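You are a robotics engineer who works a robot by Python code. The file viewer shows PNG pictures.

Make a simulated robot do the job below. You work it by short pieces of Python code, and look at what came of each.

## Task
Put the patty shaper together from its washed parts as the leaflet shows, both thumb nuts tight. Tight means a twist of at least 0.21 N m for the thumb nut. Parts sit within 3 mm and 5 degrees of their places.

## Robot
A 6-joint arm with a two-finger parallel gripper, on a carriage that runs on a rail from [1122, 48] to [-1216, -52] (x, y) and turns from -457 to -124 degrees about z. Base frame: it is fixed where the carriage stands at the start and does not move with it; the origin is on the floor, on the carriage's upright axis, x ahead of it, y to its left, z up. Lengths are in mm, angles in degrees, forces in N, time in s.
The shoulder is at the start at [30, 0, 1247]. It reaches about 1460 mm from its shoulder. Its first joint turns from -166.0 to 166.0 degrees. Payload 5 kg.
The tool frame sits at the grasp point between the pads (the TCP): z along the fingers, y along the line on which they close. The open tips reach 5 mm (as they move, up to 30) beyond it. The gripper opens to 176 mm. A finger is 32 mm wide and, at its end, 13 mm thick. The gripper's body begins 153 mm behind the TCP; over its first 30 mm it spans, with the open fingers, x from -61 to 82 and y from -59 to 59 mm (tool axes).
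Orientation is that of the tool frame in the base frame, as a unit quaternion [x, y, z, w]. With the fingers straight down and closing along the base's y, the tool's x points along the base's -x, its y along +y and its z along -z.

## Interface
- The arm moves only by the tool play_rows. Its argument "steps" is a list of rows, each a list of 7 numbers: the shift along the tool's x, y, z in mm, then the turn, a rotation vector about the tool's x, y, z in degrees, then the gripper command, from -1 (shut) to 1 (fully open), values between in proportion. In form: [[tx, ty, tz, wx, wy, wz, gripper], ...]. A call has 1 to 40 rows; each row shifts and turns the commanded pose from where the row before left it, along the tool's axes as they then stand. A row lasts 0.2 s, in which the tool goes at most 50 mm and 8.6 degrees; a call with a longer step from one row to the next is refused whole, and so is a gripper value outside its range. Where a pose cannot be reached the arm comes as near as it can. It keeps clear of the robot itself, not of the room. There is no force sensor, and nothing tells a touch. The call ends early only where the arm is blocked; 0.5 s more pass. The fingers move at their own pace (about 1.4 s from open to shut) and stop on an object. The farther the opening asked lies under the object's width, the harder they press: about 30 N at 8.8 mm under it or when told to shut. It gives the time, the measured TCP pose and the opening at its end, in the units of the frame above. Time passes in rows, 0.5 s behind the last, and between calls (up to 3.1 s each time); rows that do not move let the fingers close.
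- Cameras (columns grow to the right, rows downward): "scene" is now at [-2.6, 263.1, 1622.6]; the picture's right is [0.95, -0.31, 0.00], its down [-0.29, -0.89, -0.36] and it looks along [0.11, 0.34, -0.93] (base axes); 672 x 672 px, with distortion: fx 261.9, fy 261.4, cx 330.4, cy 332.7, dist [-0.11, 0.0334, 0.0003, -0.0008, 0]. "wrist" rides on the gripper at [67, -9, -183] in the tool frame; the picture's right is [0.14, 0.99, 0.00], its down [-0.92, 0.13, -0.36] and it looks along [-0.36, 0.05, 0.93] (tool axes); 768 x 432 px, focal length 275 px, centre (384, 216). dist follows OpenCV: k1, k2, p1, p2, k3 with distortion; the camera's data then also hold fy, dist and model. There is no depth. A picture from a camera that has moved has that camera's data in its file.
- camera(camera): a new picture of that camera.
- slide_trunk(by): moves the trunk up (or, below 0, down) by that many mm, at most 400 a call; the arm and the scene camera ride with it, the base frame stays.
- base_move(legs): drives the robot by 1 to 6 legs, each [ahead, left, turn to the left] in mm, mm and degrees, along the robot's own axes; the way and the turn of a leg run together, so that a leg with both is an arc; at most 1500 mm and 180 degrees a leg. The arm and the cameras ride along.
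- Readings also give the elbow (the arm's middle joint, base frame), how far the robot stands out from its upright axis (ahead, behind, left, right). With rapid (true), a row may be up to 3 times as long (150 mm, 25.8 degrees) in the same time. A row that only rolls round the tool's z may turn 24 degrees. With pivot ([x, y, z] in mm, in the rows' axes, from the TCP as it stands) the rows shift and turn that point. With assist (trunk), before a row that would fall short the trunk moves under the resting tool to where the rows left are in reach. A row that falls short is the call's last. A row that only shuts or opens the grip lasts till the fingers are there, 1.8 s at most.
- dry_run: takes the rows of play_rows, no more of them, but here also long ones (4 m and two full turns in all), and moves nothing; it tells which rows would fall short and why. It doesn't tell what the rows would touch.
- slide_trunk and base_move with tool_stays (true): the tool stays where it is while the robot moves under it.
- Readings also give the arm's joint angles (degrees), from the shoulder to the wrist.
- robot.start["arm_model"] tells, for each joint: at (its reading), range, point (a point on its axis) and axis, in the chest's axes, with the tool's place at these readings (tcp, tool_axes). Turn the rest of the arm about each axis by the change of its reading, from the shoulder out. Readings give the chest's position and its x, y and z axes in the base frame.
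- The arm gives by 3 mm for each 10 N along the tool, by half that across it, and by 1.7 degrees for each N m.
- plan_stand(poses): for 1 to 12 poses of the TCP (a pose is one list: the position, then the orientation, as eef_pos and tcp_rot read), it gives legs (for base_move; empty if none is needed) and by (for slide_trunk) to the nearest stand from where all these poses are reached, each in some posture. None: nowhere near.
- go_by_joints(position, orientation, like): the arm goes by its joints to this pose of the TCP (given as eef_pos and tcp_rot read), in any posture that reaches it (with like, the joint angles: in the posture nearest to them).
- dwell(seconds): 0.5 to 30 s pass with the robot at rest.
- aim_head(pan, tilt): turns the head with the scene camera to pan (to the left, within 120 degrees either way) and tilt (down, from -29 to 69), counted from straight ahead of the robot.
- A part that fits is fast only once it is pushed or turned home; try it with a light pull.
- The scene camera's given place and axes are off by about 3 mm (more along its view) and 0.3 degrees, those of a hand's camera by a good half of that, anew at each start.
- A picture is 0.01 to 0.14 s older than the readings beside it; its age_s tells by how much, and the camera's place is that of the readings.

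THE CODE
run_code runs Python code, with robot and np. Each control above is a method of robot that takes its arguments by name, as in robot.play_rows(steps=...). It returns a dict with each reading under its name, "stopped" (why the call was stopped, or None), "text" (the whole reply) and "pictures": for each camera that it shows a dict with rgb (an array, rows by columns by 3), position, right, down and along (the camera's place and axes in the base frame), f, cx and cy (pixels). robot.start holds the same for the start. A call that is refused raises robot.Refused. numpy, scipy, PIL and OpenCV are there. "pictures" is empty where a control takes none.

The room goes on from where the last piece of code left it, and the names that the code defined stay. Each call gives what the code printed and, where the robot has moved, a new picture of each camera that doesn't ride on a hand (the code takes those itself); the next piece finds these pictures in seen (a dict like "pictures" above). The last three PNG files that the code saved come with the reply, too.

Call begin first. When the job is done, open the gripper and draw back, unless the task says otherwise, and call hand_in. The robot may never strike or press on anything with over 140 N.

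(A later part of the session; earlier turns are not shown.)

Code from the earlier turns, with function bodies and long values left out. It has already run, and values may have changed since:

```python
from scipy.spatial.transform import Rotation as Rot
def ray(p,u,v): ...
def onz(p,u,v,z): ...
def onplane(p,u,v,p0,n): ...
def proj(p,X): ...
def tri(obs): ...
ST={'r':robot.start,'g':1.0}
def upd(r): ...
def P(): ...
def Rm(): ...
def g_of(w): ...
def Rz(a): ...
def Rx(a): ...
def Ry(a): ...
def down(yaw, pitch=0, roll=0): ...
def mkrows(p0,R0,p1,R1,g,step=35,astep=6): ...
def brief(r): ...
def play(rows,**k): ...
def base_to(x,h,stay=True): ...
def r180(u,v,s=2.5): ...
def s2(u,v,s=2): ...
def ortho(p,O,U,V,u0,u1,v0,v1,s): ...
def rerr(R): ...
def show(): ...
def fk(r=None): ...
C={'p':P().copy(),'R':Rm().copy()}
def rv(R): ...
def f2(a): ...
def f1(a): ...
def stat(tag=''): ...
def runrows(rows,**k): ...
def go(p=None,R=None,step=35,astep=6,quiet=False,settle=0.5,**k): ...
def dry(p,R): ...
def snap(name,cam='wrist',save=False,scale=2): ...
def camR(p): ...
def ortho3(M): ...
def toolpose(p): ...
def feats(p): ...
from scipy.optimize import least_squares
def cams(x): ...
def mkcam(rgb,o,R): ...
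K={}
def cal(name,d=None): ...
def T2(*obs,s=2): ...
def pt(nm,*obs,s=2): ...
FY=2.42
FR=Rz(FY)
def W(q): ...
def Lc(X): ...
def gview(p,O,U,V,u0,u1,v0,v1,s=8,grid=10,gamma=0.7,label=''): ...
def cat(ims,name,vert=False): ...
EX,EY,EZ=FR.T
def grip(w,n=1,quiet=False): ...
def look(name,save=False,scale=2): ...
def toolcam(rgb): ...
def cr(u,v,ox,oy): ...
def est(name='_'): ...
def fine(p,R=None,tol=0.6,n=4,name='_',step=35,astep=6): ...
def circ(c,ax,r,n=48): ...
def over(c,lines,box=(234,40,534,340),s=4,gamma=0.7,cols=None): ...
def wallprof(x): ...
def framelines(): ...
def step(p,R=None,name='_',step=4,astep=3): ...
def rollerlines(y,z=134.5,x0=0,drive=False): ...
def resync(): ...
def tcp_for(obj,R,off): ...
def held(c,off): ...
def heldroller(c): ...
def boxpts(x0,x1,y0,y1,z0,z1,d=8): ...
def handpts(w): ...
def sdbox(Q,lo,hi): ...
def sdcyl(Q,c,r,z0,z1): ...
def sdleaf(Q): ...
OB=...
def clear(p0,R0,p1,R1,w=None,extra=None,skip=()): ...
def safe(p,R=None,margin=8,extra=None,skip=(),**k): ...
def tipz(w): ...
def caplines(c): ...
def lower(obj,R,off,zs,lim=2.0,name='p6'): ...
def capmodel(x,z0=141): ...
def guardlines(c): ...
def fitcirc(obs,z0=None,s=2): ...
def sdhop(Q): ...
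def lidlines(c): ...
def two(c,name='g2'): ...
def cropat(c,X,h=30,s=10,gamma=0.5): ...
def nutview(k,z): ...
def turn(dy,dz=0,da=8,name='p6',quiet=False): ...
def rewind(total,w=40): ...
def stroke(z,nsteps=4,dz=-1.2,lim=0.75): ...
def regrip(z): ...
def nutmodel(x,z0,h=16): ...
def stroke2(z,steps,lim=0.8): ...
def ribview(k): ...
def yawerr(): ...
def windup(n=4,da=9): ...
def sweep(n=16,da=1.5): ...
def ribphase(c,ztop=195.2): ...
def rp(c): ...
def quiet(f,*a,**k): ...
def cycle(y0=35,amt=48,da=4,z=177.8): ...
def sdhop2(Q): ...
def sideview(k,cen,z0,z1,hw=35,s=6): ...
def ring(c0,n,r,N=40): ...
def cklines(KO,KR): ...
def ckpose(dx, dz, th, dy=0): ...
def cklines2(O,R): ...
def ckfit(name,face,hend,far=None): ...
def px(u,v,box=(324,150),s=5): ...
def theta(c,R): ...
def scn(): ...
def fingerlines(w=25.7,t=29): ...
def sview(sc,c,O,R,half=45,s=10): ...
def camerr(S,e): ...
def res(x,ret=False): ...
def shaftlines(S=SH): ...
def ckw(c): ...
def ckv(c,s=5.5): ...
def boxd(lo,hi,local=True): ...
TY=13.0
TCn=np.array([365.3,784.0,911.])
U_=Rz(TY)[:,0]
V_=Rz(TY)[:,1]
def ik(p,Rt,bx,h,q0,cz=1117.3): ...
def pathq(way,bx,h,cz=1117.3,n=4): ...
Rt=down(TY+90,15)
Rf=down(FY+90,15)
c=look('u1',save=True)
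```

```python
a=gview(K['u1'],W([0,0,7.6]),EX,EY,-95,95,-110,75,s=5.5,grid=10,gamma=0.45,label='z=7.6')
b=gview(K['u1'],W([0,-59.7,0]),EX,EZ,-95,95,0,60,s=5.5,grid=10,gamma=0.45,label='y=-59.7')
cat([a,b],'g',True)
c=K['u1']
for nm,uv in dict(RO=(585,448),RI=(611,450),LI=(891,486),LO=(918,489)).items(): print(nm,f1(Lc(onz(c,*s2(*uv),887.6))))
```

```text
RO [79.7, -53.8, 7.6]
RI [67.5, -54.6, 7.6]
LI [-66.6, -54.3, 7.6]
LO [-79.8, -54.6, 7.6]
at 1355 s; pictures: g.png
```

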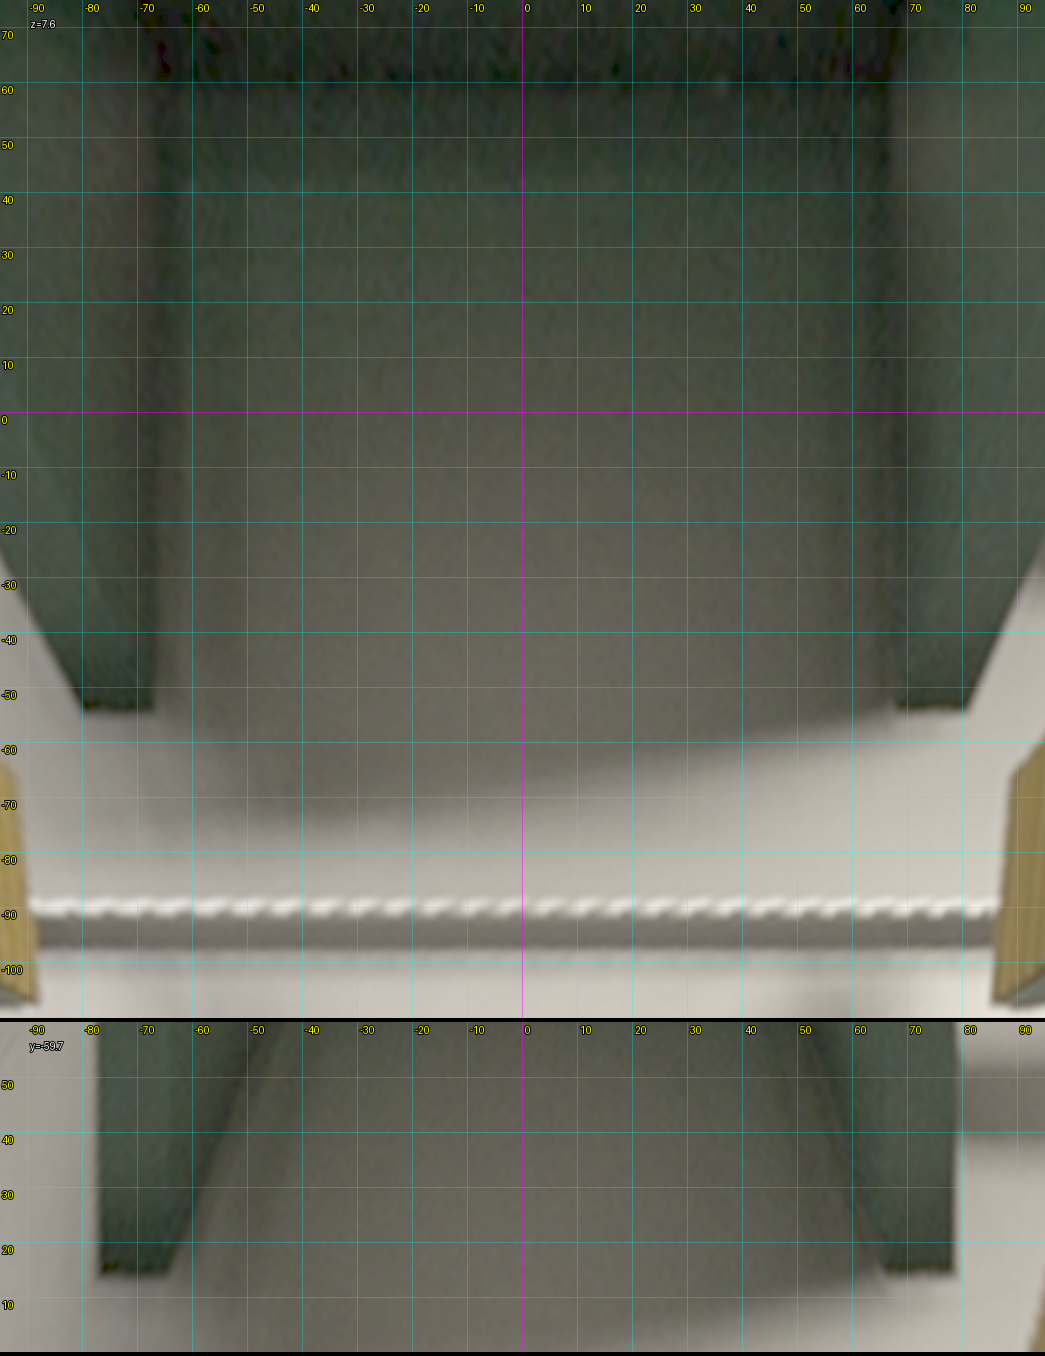

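```python
def ptl(nm,*obs):
    Xp,e=T2(*obs,s=2); print(nm,f1(Lc(Xp)),e); return Xp
ptl('RO foot',('u0',775,354),('u1',585,448))
ptl('RO foot',('u0',775,354),('u1',585,448),('s1',695,487))
ptl('LO foot',('u0',1015,385),('u1',918,489))
ptl('LI foot',('u0',995,383),('u1',891,486))
ptl('plate FR top',('u0',706,294),('s1',632,524))
ptl('screw FR',('u0',725,319),('s1',655,508))
ims=[gview(K[k],W([124,0,0]),EY,EZ,-110,110,-10,30,s=6,grid=5,gamma=0.6,label=k+' x=124') for k in ('s1','k4','s3','t2')]
ims+=[gview(K[k],W([0,-94,0]),EX,EZ,-90,130,-10,30,s=6,grid=5,gamma=0.6,label=k+' y=-94') for k in ('u0','u1')]
cat(ims,'g',True)
```

```text
RO foot [77.1, -60.1, 15.0] [0.1, 0.1]
RO foot [77.9, -57.1, 10.8] [1.0, 0.7, 0.8]
LO foot [-75.2, -63.4, 17.9] [0.1, 0.1]
LI foot [-63.3, -61.8, 16.4] [0.0, 0.0]
plate FR top [122.3, -92.2, 9.2] [0.4, 0.4]
screw FR [109.8, -80.0, 13.9] [0.3, 0.3]
at 1355 s; pictures: g.png
```

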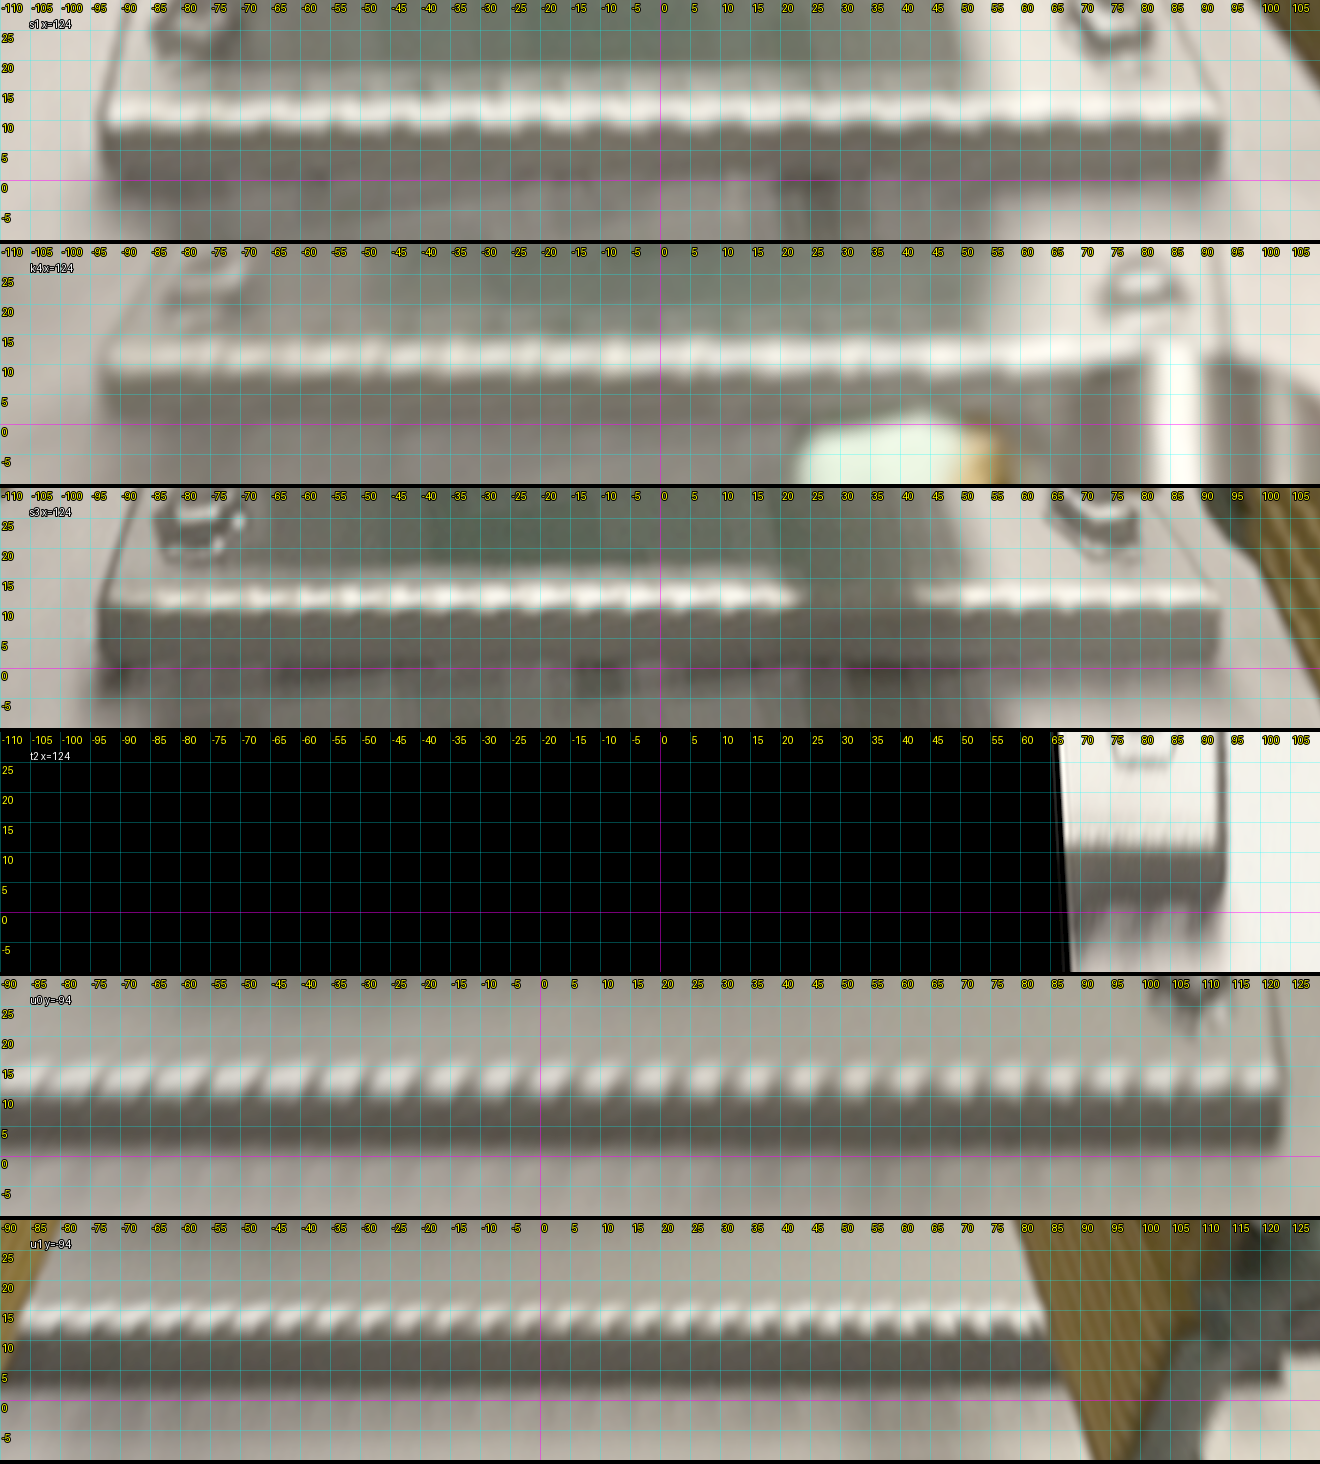

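```python
OB['plate']=boxd([-128,-93.5,0],[124,93.5,12.6])
safe(W([0,-170,110]),Rf)
safe([400,420,1100],Rf)
safe([400,700,1080],Rt)
# grip point: 20 mm in front of the tray's centre, pad centre at z~897
Pt=TCn-20*V_; Pt[2]=908.8; Pt=Pt-V_*3.0
c=fine(Pt+[0,0,45],Rt,name='t3')
gview(c,TCn,U_,V_,-90,90,-110,85,s=5,grid=10,label='z=911').save('g.png')
```

```text
-> [168.1, 347.5, 990.0] {'plate': 26, 'guard': 30, 'ledge': 30} [-8.5, 23.5, 0.0, 126.3, -31.1, 27.4, 93.5]
-> [400.0, 420.0, 1100.0] {'lid': 45, 'wallR': 47, 'rollers': 64} [13.2, 4.2, 0.0, 137.7, -21.9, 29.0, 62.8]
-> [400.0, 700.0, 1080.0] {'nutR': 59, 'rollers': 60, 'crank': 63} [33.3, 21.2, 0.0, 114.5, -6.7, 29.8, 19.2]
fine 3 local [220.3, 236.5, 73.6] err [0.6, 1.3, -0.2] [-0.12, 0.21, -0.21] t 1366.9 op 149.5 j [33.5, 33.7, 0.0, 111.0, -9.2, 20.9, 21.8]
at 1367 s; pictures: scene, g.png
```

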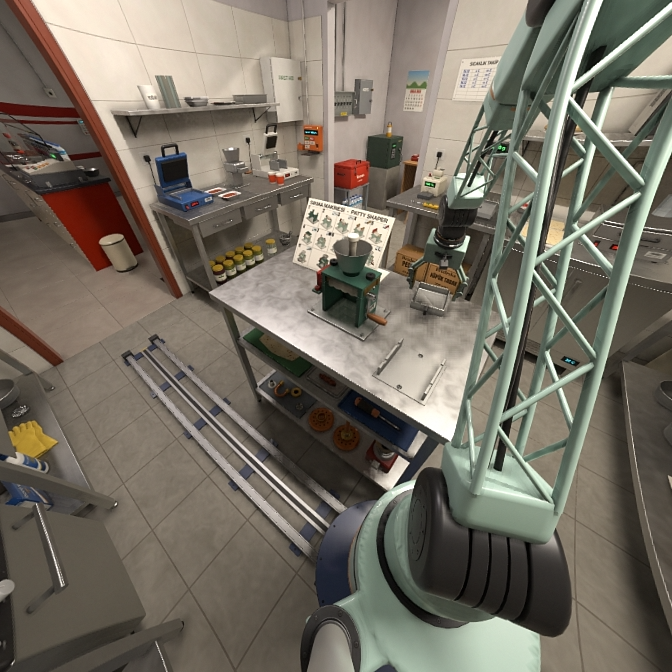

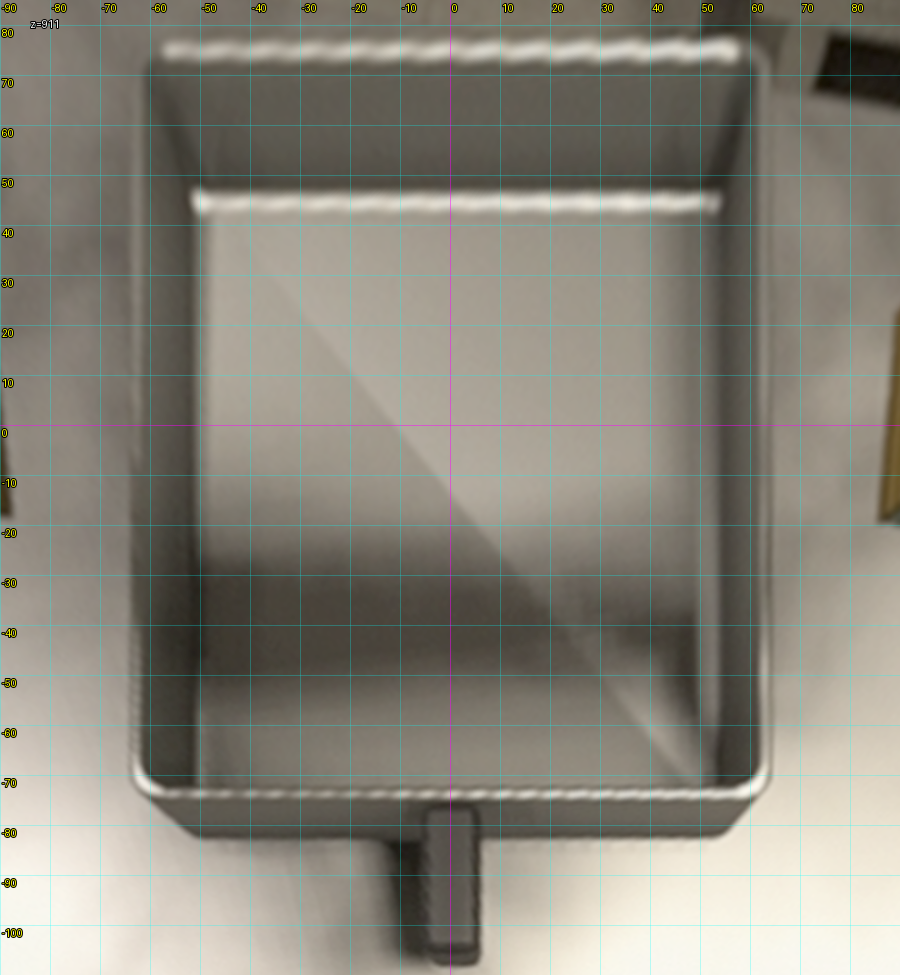

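```python
OBtray=OB.pop('tray')
c=fine(Pt+[0,0,8],Rt,step=12,n=2)
c=fine(Pt,Rt,step=4,n=3)
grip(135); grip(100); upd(robot.dwell(seconds=0.5))
c=look('t4'); print(f1(c['t']-Pt),f2(rv(c['R']@Rt.T)),ST['r']['opening'])
TO=c['R'].T@(TCn-c['t']); TR=c['R'].T@Rz(TY); print(f1(TO))
c=step(C['p']+[0,0,8],Rt,name='t5',step=3); upd(robot.dwell(seconds=1)); c=look('t5',save=True)
cat([gview(toolcam(K[k]['rgb']),TO,TR[:,0],TR[:,1],-80,80,-110,85,s=4.5,grid=10,label=k) for k in ('t4','t5')],'g')
```

```text
fine 1 local [220.2, 235.3, 35.9] err [0.5, 0.1, -0.9] [0.02, -0.0, 0.13] t 1369.5 op 149.5 j [33.5, 36.3, 0.0, 112.0, -11.5, 17.3, 24.0]
fine 2 local [221.4, 235.6, 28.8] err [1.7, 0.4, -0.0] [-0.38, -0.33, -0.32] t 1372.8 op 149.5 j [33.4, 36.9, 0.0, 111.9, -12.4, 17.4, 25.3]
grip 135 -> 134.6 t 1373.3
grip 100 -> 127.0 t 1373.9
[1.6, 0.2, 0.3] [-0.35, -0.28, -0.29] 127.0
[-22.8, 1.8, 4.0]
cmd [219.7, 235.2, 36.8] at [221.9, 234.6, 36.8] d [2.2, -0.5, 0.0] dR [-0.39, -0.3, -0.38] op 127.0 t 1376.0
at 1377 s; pictures: scene, t5.png, g.png
```

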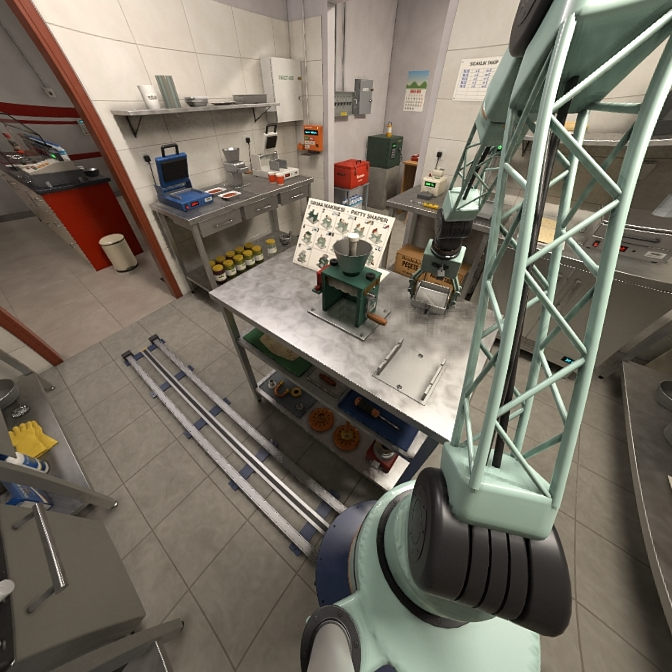

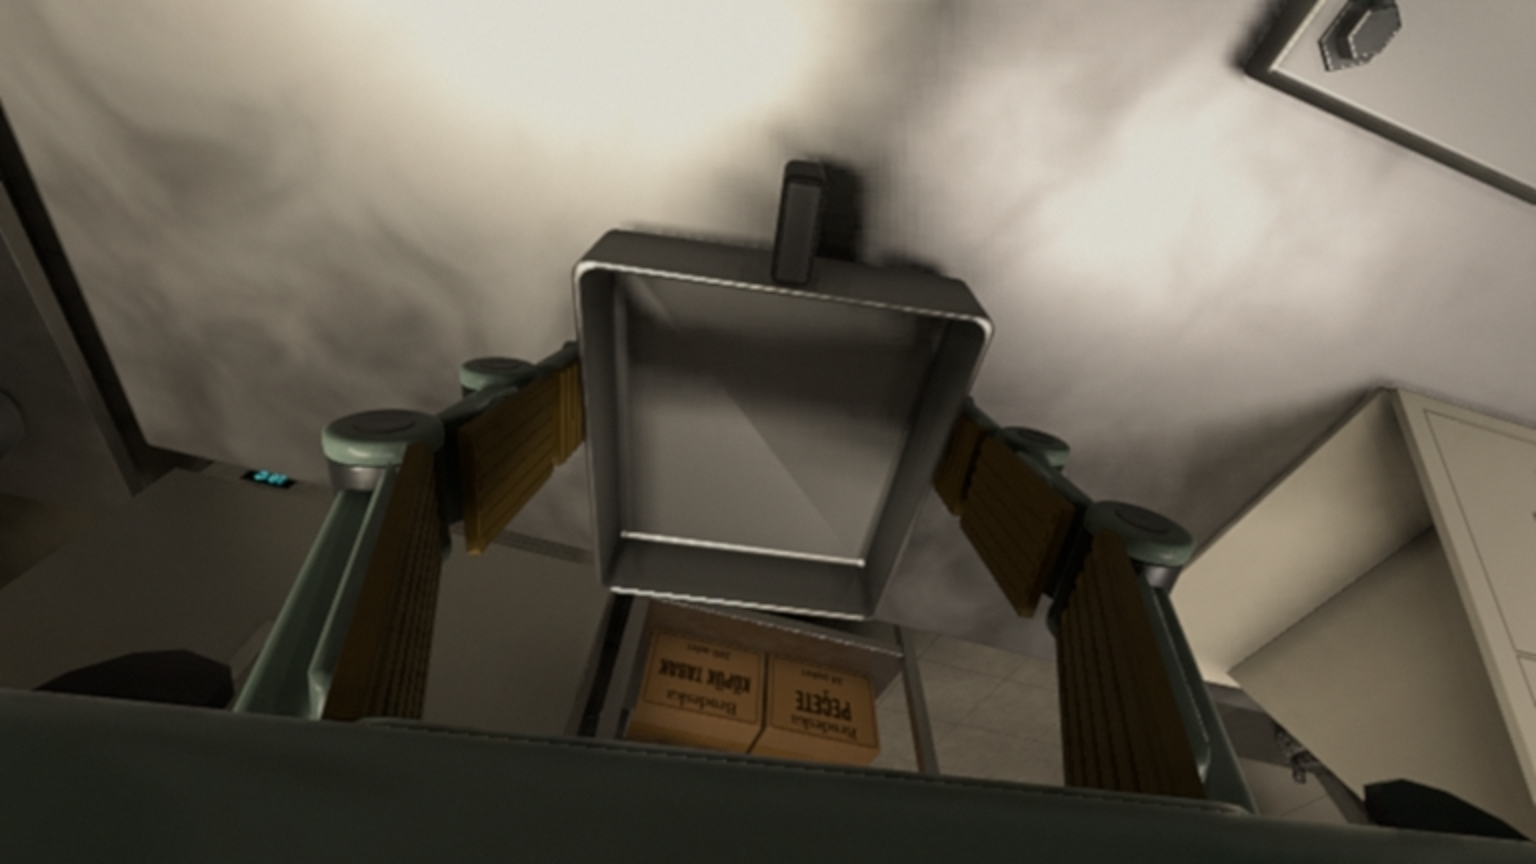

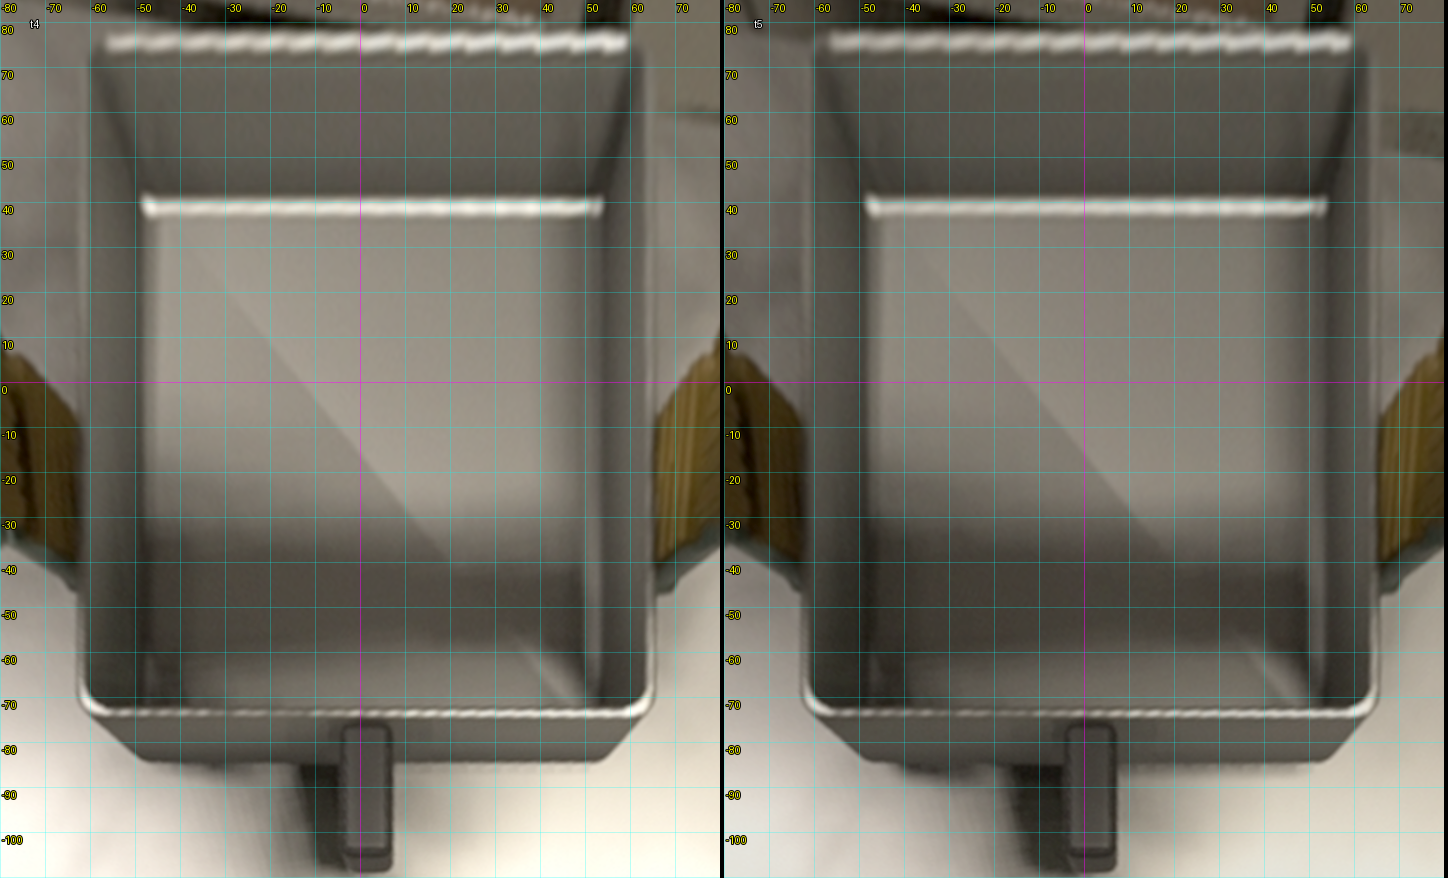

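```python
TO=TO+TR@[1.2,0.9,0]
TR=Rt.T@Rz(TY); print(f1(TO))
tp=np.vstack([boxpts(-63.7,63.7,-75,75,-30.3,0,10),boxpts(-5,5,-105,-75,-20,0,8)])@TR.T+TO
safe([375,755,1040],Rt,step=20,extra=tp,margin=5)
safe(W([250,-165,150]),Rf,step=25,astep=4,extra=tp)
safe(tcp_for([0,-160,130],Rf,TO),Rf,step=25,extra=tp)
safe(tcp_for([0,-150,55],Rf,TO),Rf,step=15,extra=tp,margin=6)
c=fine(tcp_for([0,-142,47.5],Rf,TO),Rf,name='t6',step=6)
print('tray',f1(held(c,TO)),f2(rv(c['R']@TR@FR.T)))
a=gview(c,W([0,-58.5,0]),EX,EZ,-95,95,0,90,s=6,grid=10,gamma=0.5,label='y=-58.5')
b=gview(c,c['t']+c['R']@TO,EX,EY,-95,95,-110,100,s=4,grid=10,gamma=0.6,label='tray rim')
cat([a,b],'g')
```

```text
[-23.7, 0.6, 4.2]
-> [375.0, 755.0, 1040.0] {'table': 9, 'plate': 90, 'rollers': 95} [33.4, 28.0, 0.0, 108.6, -7.4, 29.5, 20.0]
-> [417.7, 363.0, 1030.0] {'rollers': 39, 'crank': 40, 'nutR': 50} [8.6, 7.1, 0.0, 146.7, -35.0, 20.3, 81.5]
-> [169.3, 333.5, 1007.9] {'wallR': 15, 'ledge': 20, 'guard': 24} [-9.6, 22.0, 0.0, 126.0, -29.3, 29.6, 92.7]
-> [168.8, 343.5, 932.9] {'plate': 12, 'wallL': 15, 'wallR': 15} [-8.7, 28.2, 0.0, 128.3, -39.3, 22.3, 102.9]
fine 3 local [-0.0, -166.3, 43.9] err [-0.6, -0.3, -1.5] [0.14, 0.03, -0.36] t 1393.5 op 127.0 j [-7.9, 29.2, 0.0, 128.3, -41.5, 21.1, 104.5]
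tray [-0.4, -142.3, 46.0] [0.14, 0.03, -0.36]
at 1393 s; pictures: scene, g.png
```

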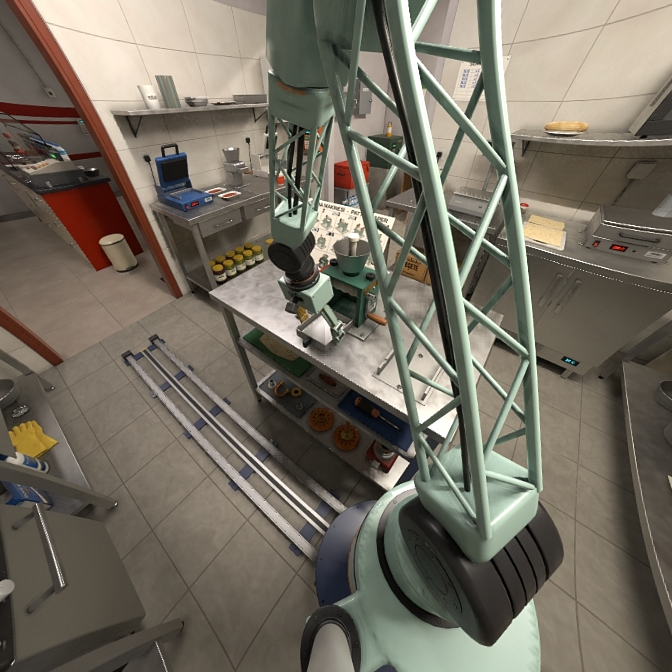

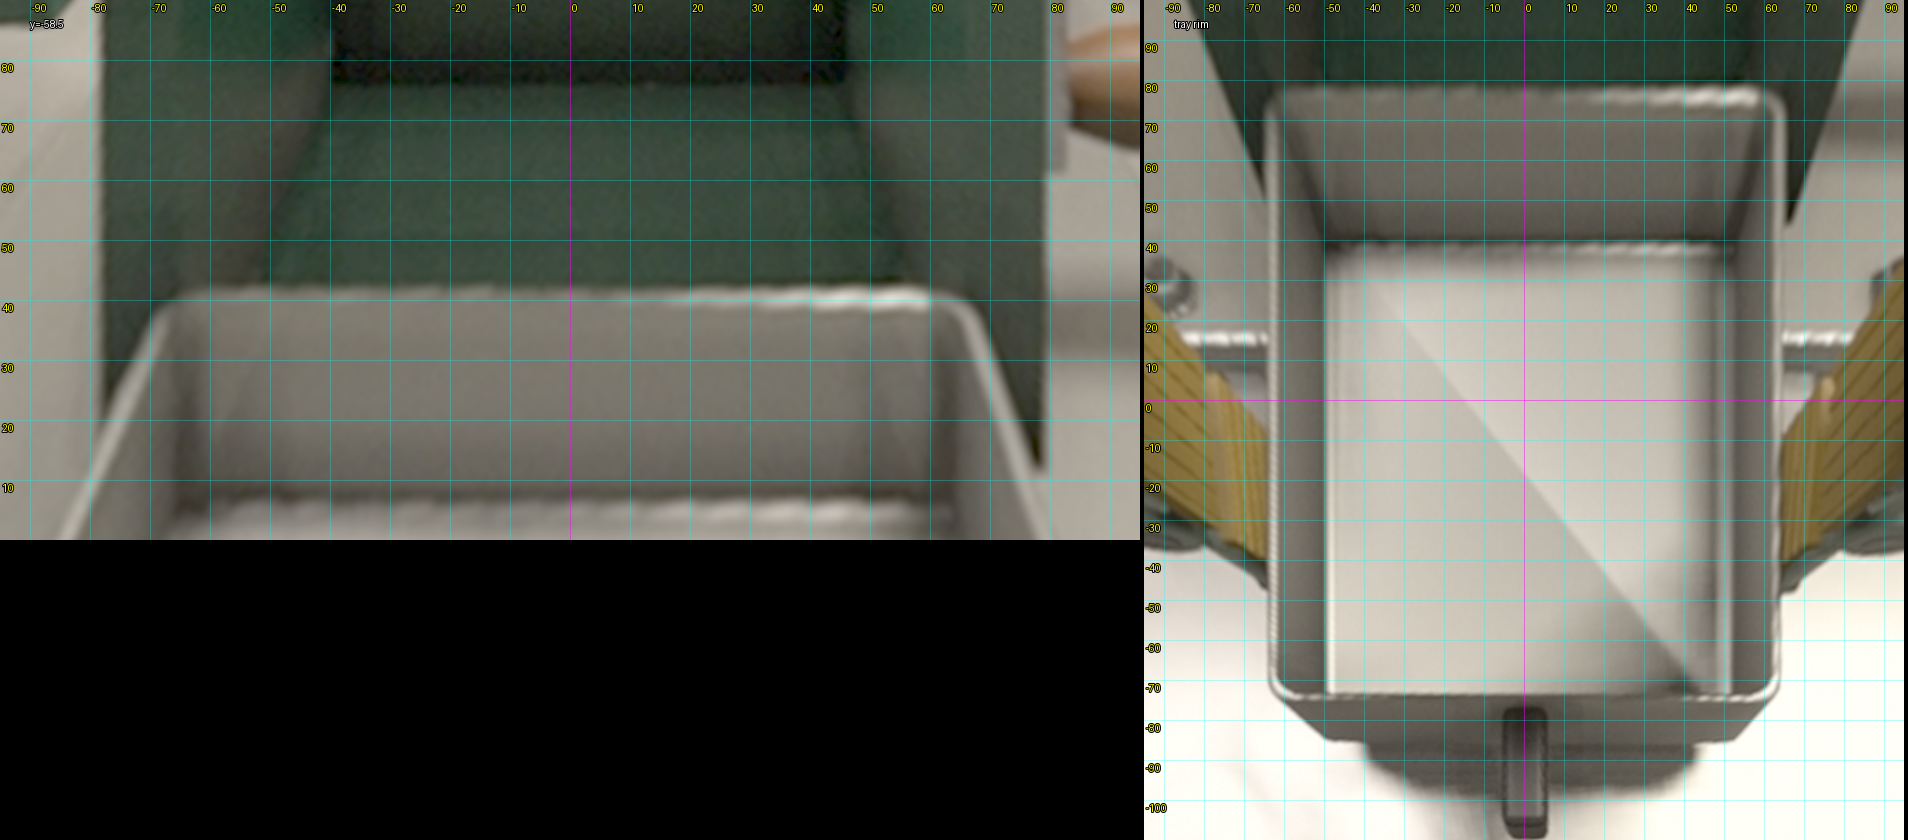

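```python
print(clear(C['p'],C['R'],tcp_for([0.3,-64,43],Rf,TO),Rf))
c=fine(tcp_for([0.3,-137,47],Rf,TO),Rf,name='t6',step=4,n=5,tol=0.5)
ok=True
for yy in (-132,-126,-118,-105,-92,-78,-65):
    c=step(tcp_for([0.3,yy,47],Rf,TO),Rf,name='t7',step=4); m=held(c,TO); print('   tray',f1(m))
    if yy-m[1]>3: ok=False; break
    if abs(m[0]-0.3)>0.9: C['p']=C['p']+EX*(m[0]-0.3)*0.6
c=look('t7',save=True)
```

```text
{'plate': 5, 'wallL': 7, 'wallR': 7}
fine 4 local [-1.3, -161.0, 46.2] err [-2.1, 0.0, 1.3] [-0.27, -0.06, -0.32] t 1398.9 op 127.0 j [-7.2, 29.1, 0.0, 127.7, -39.4, 21.4, 101.7]
cmd [0.9, -156.0, 44.9] at [0.4, -155.3, 45.7] d [-0.5, 0.7, 0.8] dR [-0.23, -0.06, -0.26] op 127.0 t 1400.3
   tray [-0.1, -131.3, 47.7]
cmd [0.9, -150.0, 44.9] at [-0.8, -150.7, 46.2] d [-1.7, -0.7, 1.3] dR [-0.24, -0.12, -0.27] op 127.0 t 1401.5
   tray [-1.2, -126.7, 48.2]
cmd [0.9, -142.0, 44.9] at [1.0, -141.6, 46.1] d [0.1, 0.5, 1.2] dR [-0.16, -0.1, -0.35] op 127.0 t 1402.9
   tray [0.5, -117.5, 48.1]
cmd [0.9, -129.0, 44.9] at [0.3, -130.3, 46.2] d [-0.5, -1.3, 1.2] dR [-0.26, -0.08, -0.34] op 127.0 t 1404.4
   tray [-0.1, -106.3, 48.1]
cmd [0.9, -116.0, 44.9] at [1.3, -116.3, 46.5] d [0.4, -0.3, 1.5] dR [-0.22, -0.09, -0.32] op 127.0 t 1406.2
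   tray [0.8, -92.3, 48.4]
cmd [0.9, -102.0, 44.9] at [2.2, -101.9, 45.5] d [1.3, 0.1, 0.6] dR [-0.23, -0.07, -0.17] op 127.0 t 1407.9
   tray [1.7, -77.9, 47.5]
cmd [0.9, -89.0, 44.9] at [0.5, -89.0, 46.1] d [-0.4, -0.0, 1.1] dR [-0.19, -0.16, -0.26] op 127.0 t 1409.6
   tray [0.0, -65.0, 48.0]
at 1410 s; pictures: scene, t7.png
```

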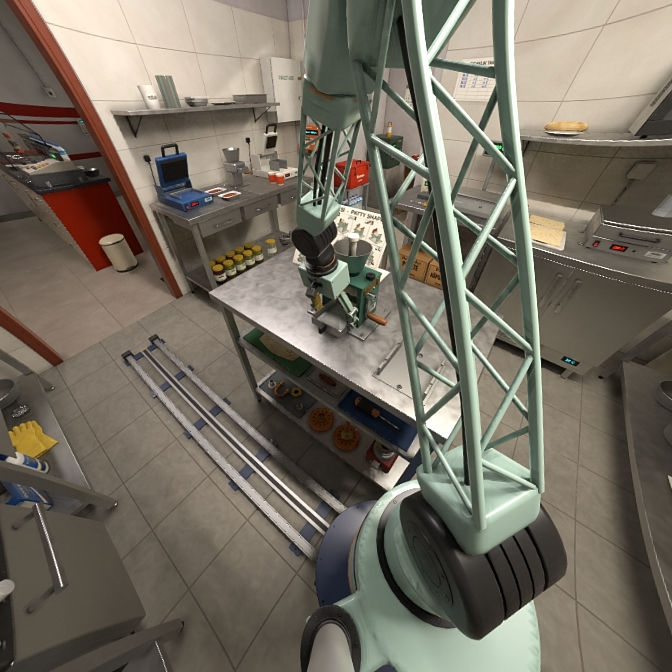

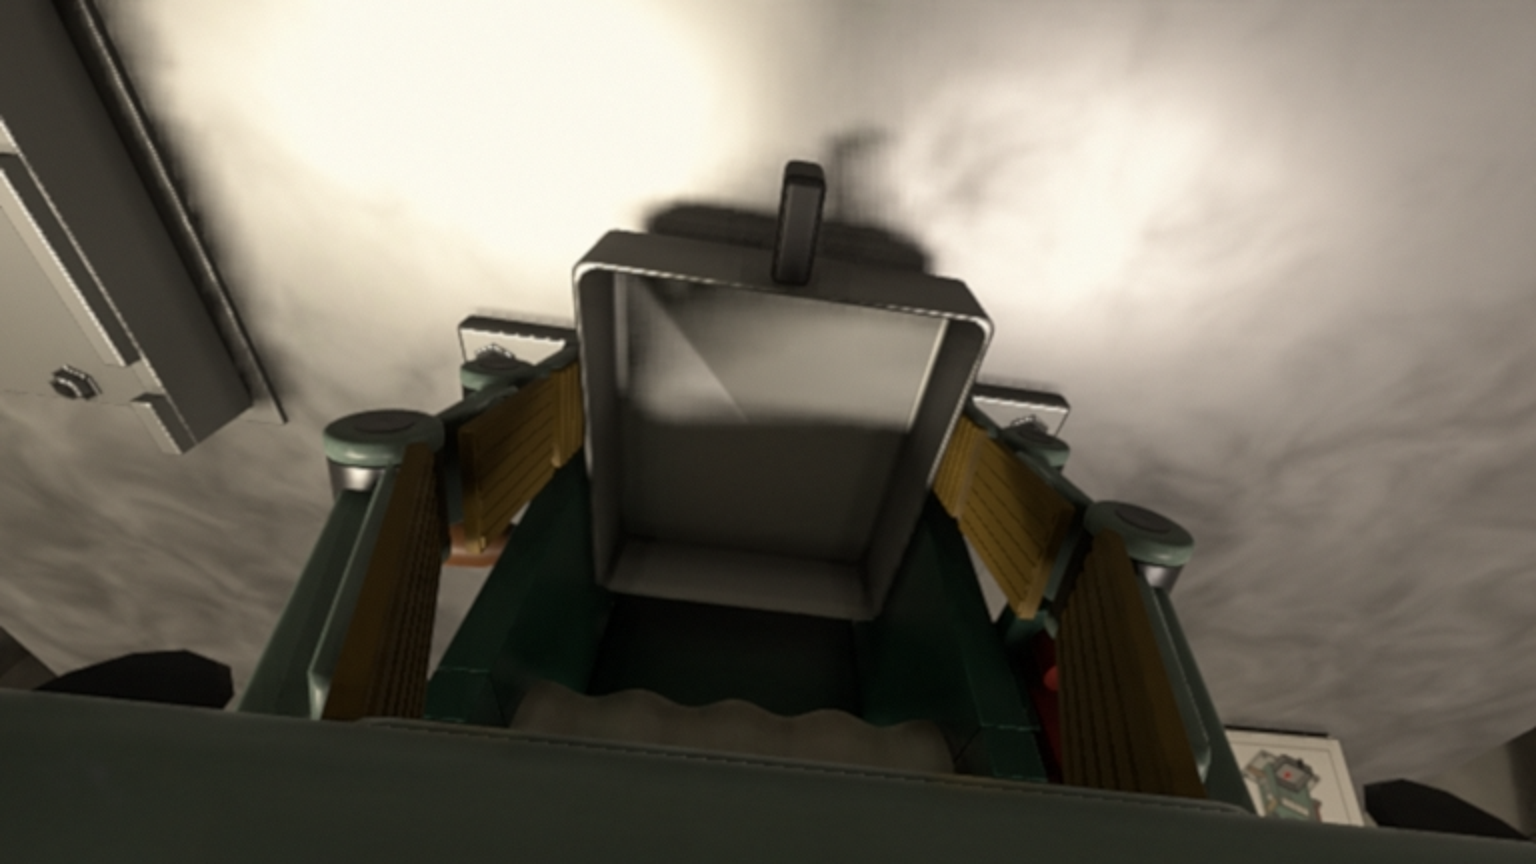

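```python
for zz in (44.5,42.5,41):
    c=step(tcp_for([0.3,-65,zz],Rf,TO),Rf,name='t8',step=1.5); m=held(c,TO); print('   tray',f1(m))
    if m[2]-zz>2.2: break
grip(134); upd(robot.dwell(seconds=0.5)); c=look('t9'); print(f1(Lc(c['t'])))
grip(146); upd(robot.dwell(seconds=0.5))
c=look('t10')
cat([gview(K[k],W([0,0,42.8]),EX,EY,-90,90,-180,30,s=4,grid=10,gamma=0.6,label=k) for k in ('t8','t10')],'g')
```

```text
cmd [0.9, -89.0, 42.4] at [0.4, -89.7, 44.1] d [-0.5, -0.7, 1.6] dR [-0.22, -0.08, -0.26] op 127.0 t 1410.7
   tray [-0.1, -65.7, 46.1]
cmd [0.9, -89.0, 40.4] at [0.2, -89.7, 40.8] d [-0.7, -0.7, 0.4] dR [-0.22, -0.15, -0.31] op 127.0 t 1412.0
   tray [-0.3, -65.6, 42.8]
cmd [0.9, -89.0, 38.9] at [-0.7, -89.8, 41.6] d [-1.5, -0.8, 2.7] dR [-0.17, -0.18, -0.27] op 127.0 t 1413.1
   tray [-1.1, -65.8, 43.6]
grip 134 -> 134.2 t 1413.6
[-0.1, -90.5, 39.7]
grip 146 -> 146.5 t 1414.7
at 1415 s; pictures: scene, g.png
```

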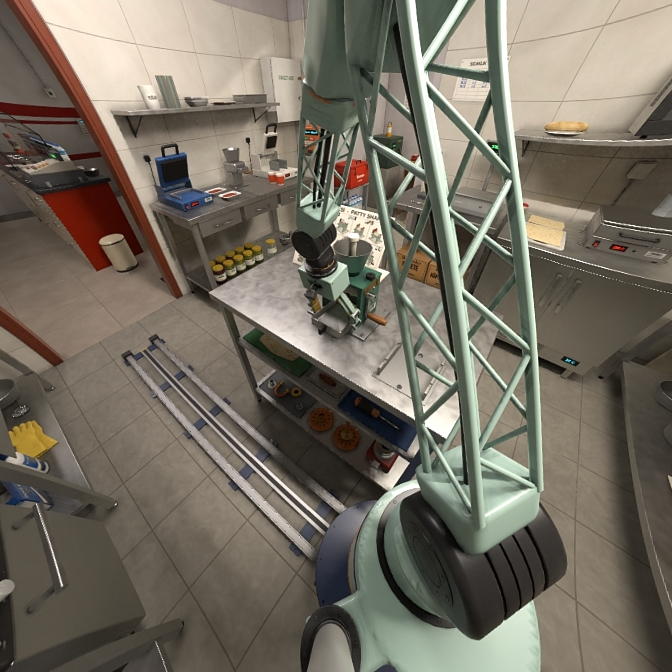

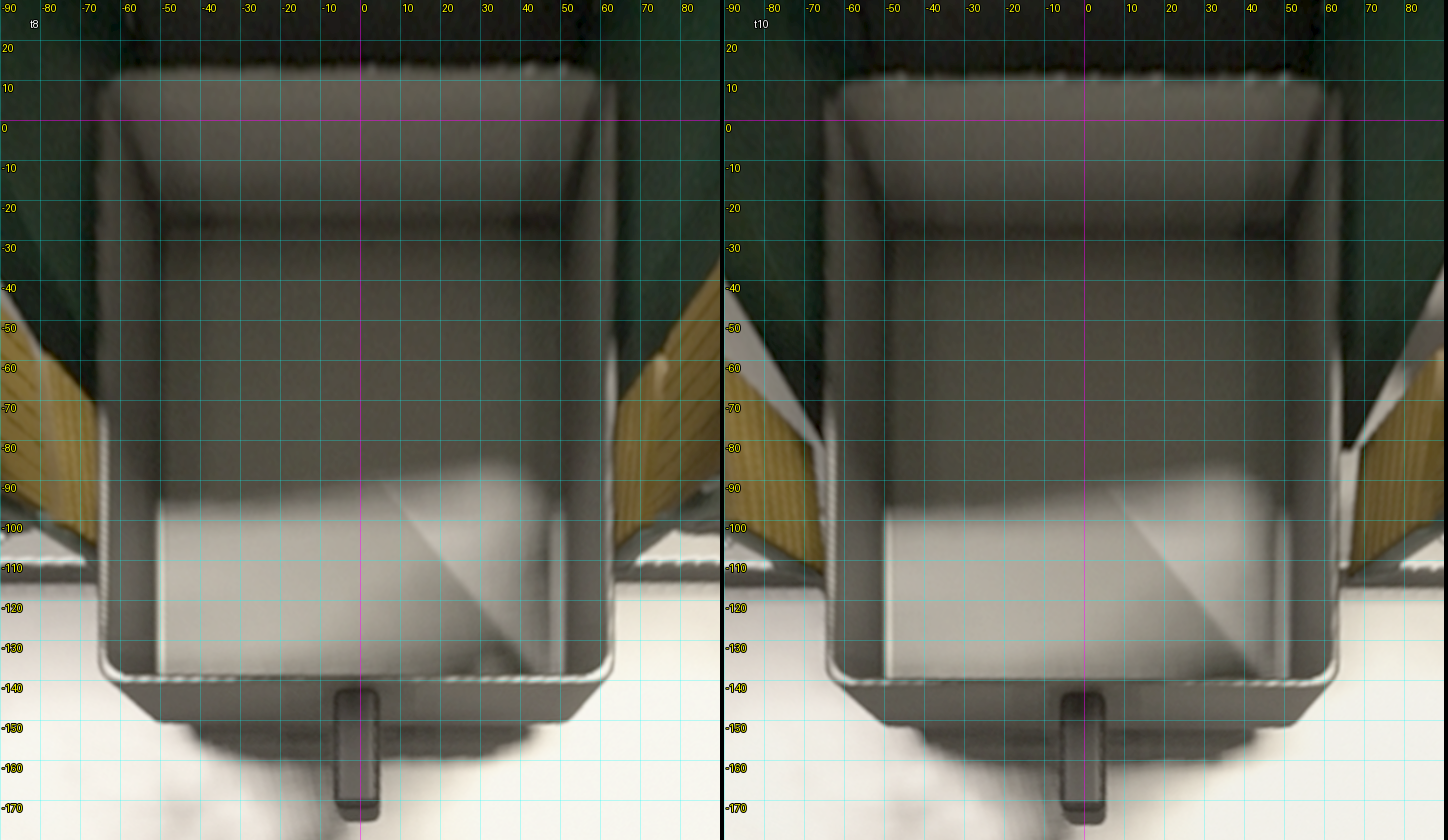

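```python
go(W([0,-100,60]),Rf,step=8,quiet=True)
safe(W([0,-168,100]),Rf,step=15)
grip(34)
c=fine(W([-0.4,-167.5,80]),Rf,name='t11',step=8,n=2)
c=fine(W([-0.4,-167.5,51]),Rf,name='t11',step=8,n=3)
a=gview(c,W([0,0,42.5]),EX,EY,-40,40,-190,-120,s=8,grid=10,gamma=0.6,label='tab'); a.save('g.png')
```

```text
-> [168.0, 349.5, 980.0] {'guard': 18, 'ledge': 18, 'wallR': 21} [-8.0, 24.3, 0.0, 126.2, -31.1, 26.9, 93.3]
grip 34 -> 33.8 t 1420.2
fine 1 local [0.3, -168.2, 80.6] err [0.7, -0.7, 0.6] [0.16, 0.2, 0.22] t 1422.8 op 33.8 j [-7.9, 25.9, 0.0, 127.5, -35.3, 24.1, 97.4]
fine 2 local [0.7, -166.8, 51.2] err [1.1, 0.7, 0.2] [-0.23, -0.25, -0.4] t 1426.3 op 33.8 j [-7.7, 28.6, 0.0, 127.9, -38.6, 21.9, 101.3]
at 1426 s; pictures: scene, g.png
```

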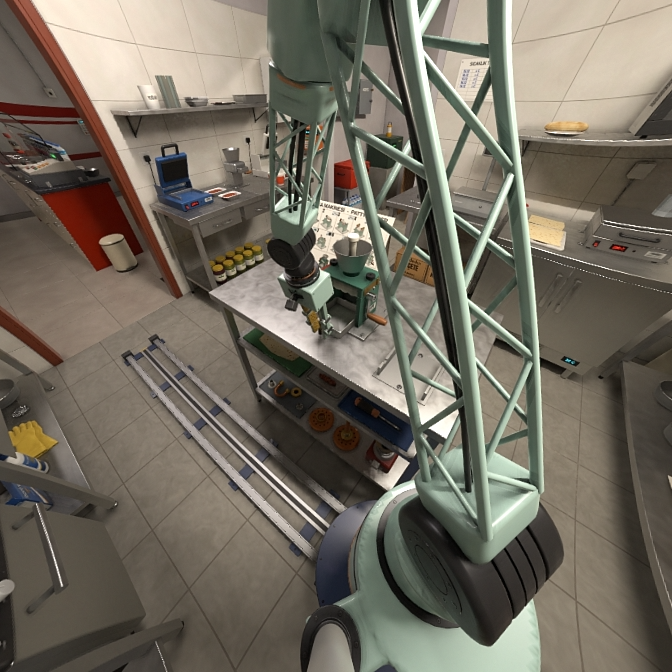

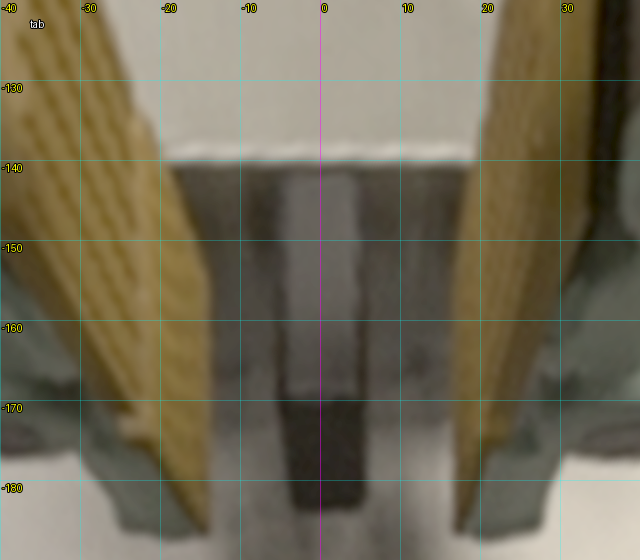

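```python
grip(16); grip(3); upd(robot.dwell(seconds=0.5)); c=look('t12'); p_s=Lc(c['t']); print(f1(p_s))
for dy in (12,24,33,38,41,43,45,47,49,51):
    c=step(W([0.3,-167.5+dy,51]),Rf,name='t13',step=4 if dy<36 else 1.5); m=Lc(c['t']); print('   moved',f1(m-p_s))
    if -167.5+dy-m[1]>2.4: break
c=look('t13',save=True)
```

```text
grip 16 -> 15.8 t 1426.9
grip 3 -> 12.0 t 1427.5
[0.4, -167.2, 51.1]
cmd [0.3, -155.5, 51.0] at [-0.2, -155.0, 50.9] d [-0.5, 0.5, -0.1] dR [-0.37, -0.09, -0.29] op 12.0 t 1429.7
   moved [-0.6, 12.2, -0.3]
cmd [0.3, -143.5, 51.0] at [0.6, -141.5, 50.7] d [0.3, 2.0, -0.3] dR [-0.47, -0.23, -0.26] op 12.0 t 1431.0
   moved [0.1, 25.7, -0.4]
cmd [0.3, -134.5, 51.0] at [1.9, -133.6, 51.7] d [1.6, 0.9, 0.7] dR [-0.13, -0.2, -0.19] op 12.0 t 1432.6
   moved [1.5, 33.5, 0.6]
cmd [0.3, -129.5, 51.0] at [1.0, -128.8, 51.2] d [0.7, 0.7, 0.2] dR [-0.23, -0.21, -0.37] op 12.0 t 1434.1
   moved [0.6, 38.3, 0.0]
cmd [0.3, -126.5, 51.0] at [1.6, -124.8, 50.3] d [1.3, 1.7, -0.7] dR [-0.27, -0.2, -0.24] op 12.0 t 1435.4
   moved [1.2, 42.4, -0.8]
cmd [0.3, -124.5, 51.0] at [1.6, -123.7, 51.3] d [1.3, 0.8, 0.3] dR [-0.18, -0.14, -0.2] op 12.0 t 1436.7
   moved [1.2, 43.5, 0.1]
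cmd [0.3, -122.5, 51.0] at [1.3, -121.6, 51.6] d [1.0, 0.9, 0.6] dR [-0.39, -0.36, -0.09] op 12.0 t 1437.8
   moved [0.9, 45.6, 0.5]
cmd [0.3, -120.5, 51.0] at [0.5, -121.6, 51.8] d [0.2, -1.1, 0.8] dR [-0.18, -0.36, -0.01] op 12.0 t 1438.9
   moved [0.1, 45.6, 0.7]
cmd [0.3, -118.5, 51.0] at [0.6, -121.3, 51.6] d [0.3, -2.8, 0.6] dR [-0.54, -0.37, -0.07] op 12.0 t 1440.0
   moved [0.2, 45.9, 0.4]
at 1440 s; pictures: scene, t13.png
```

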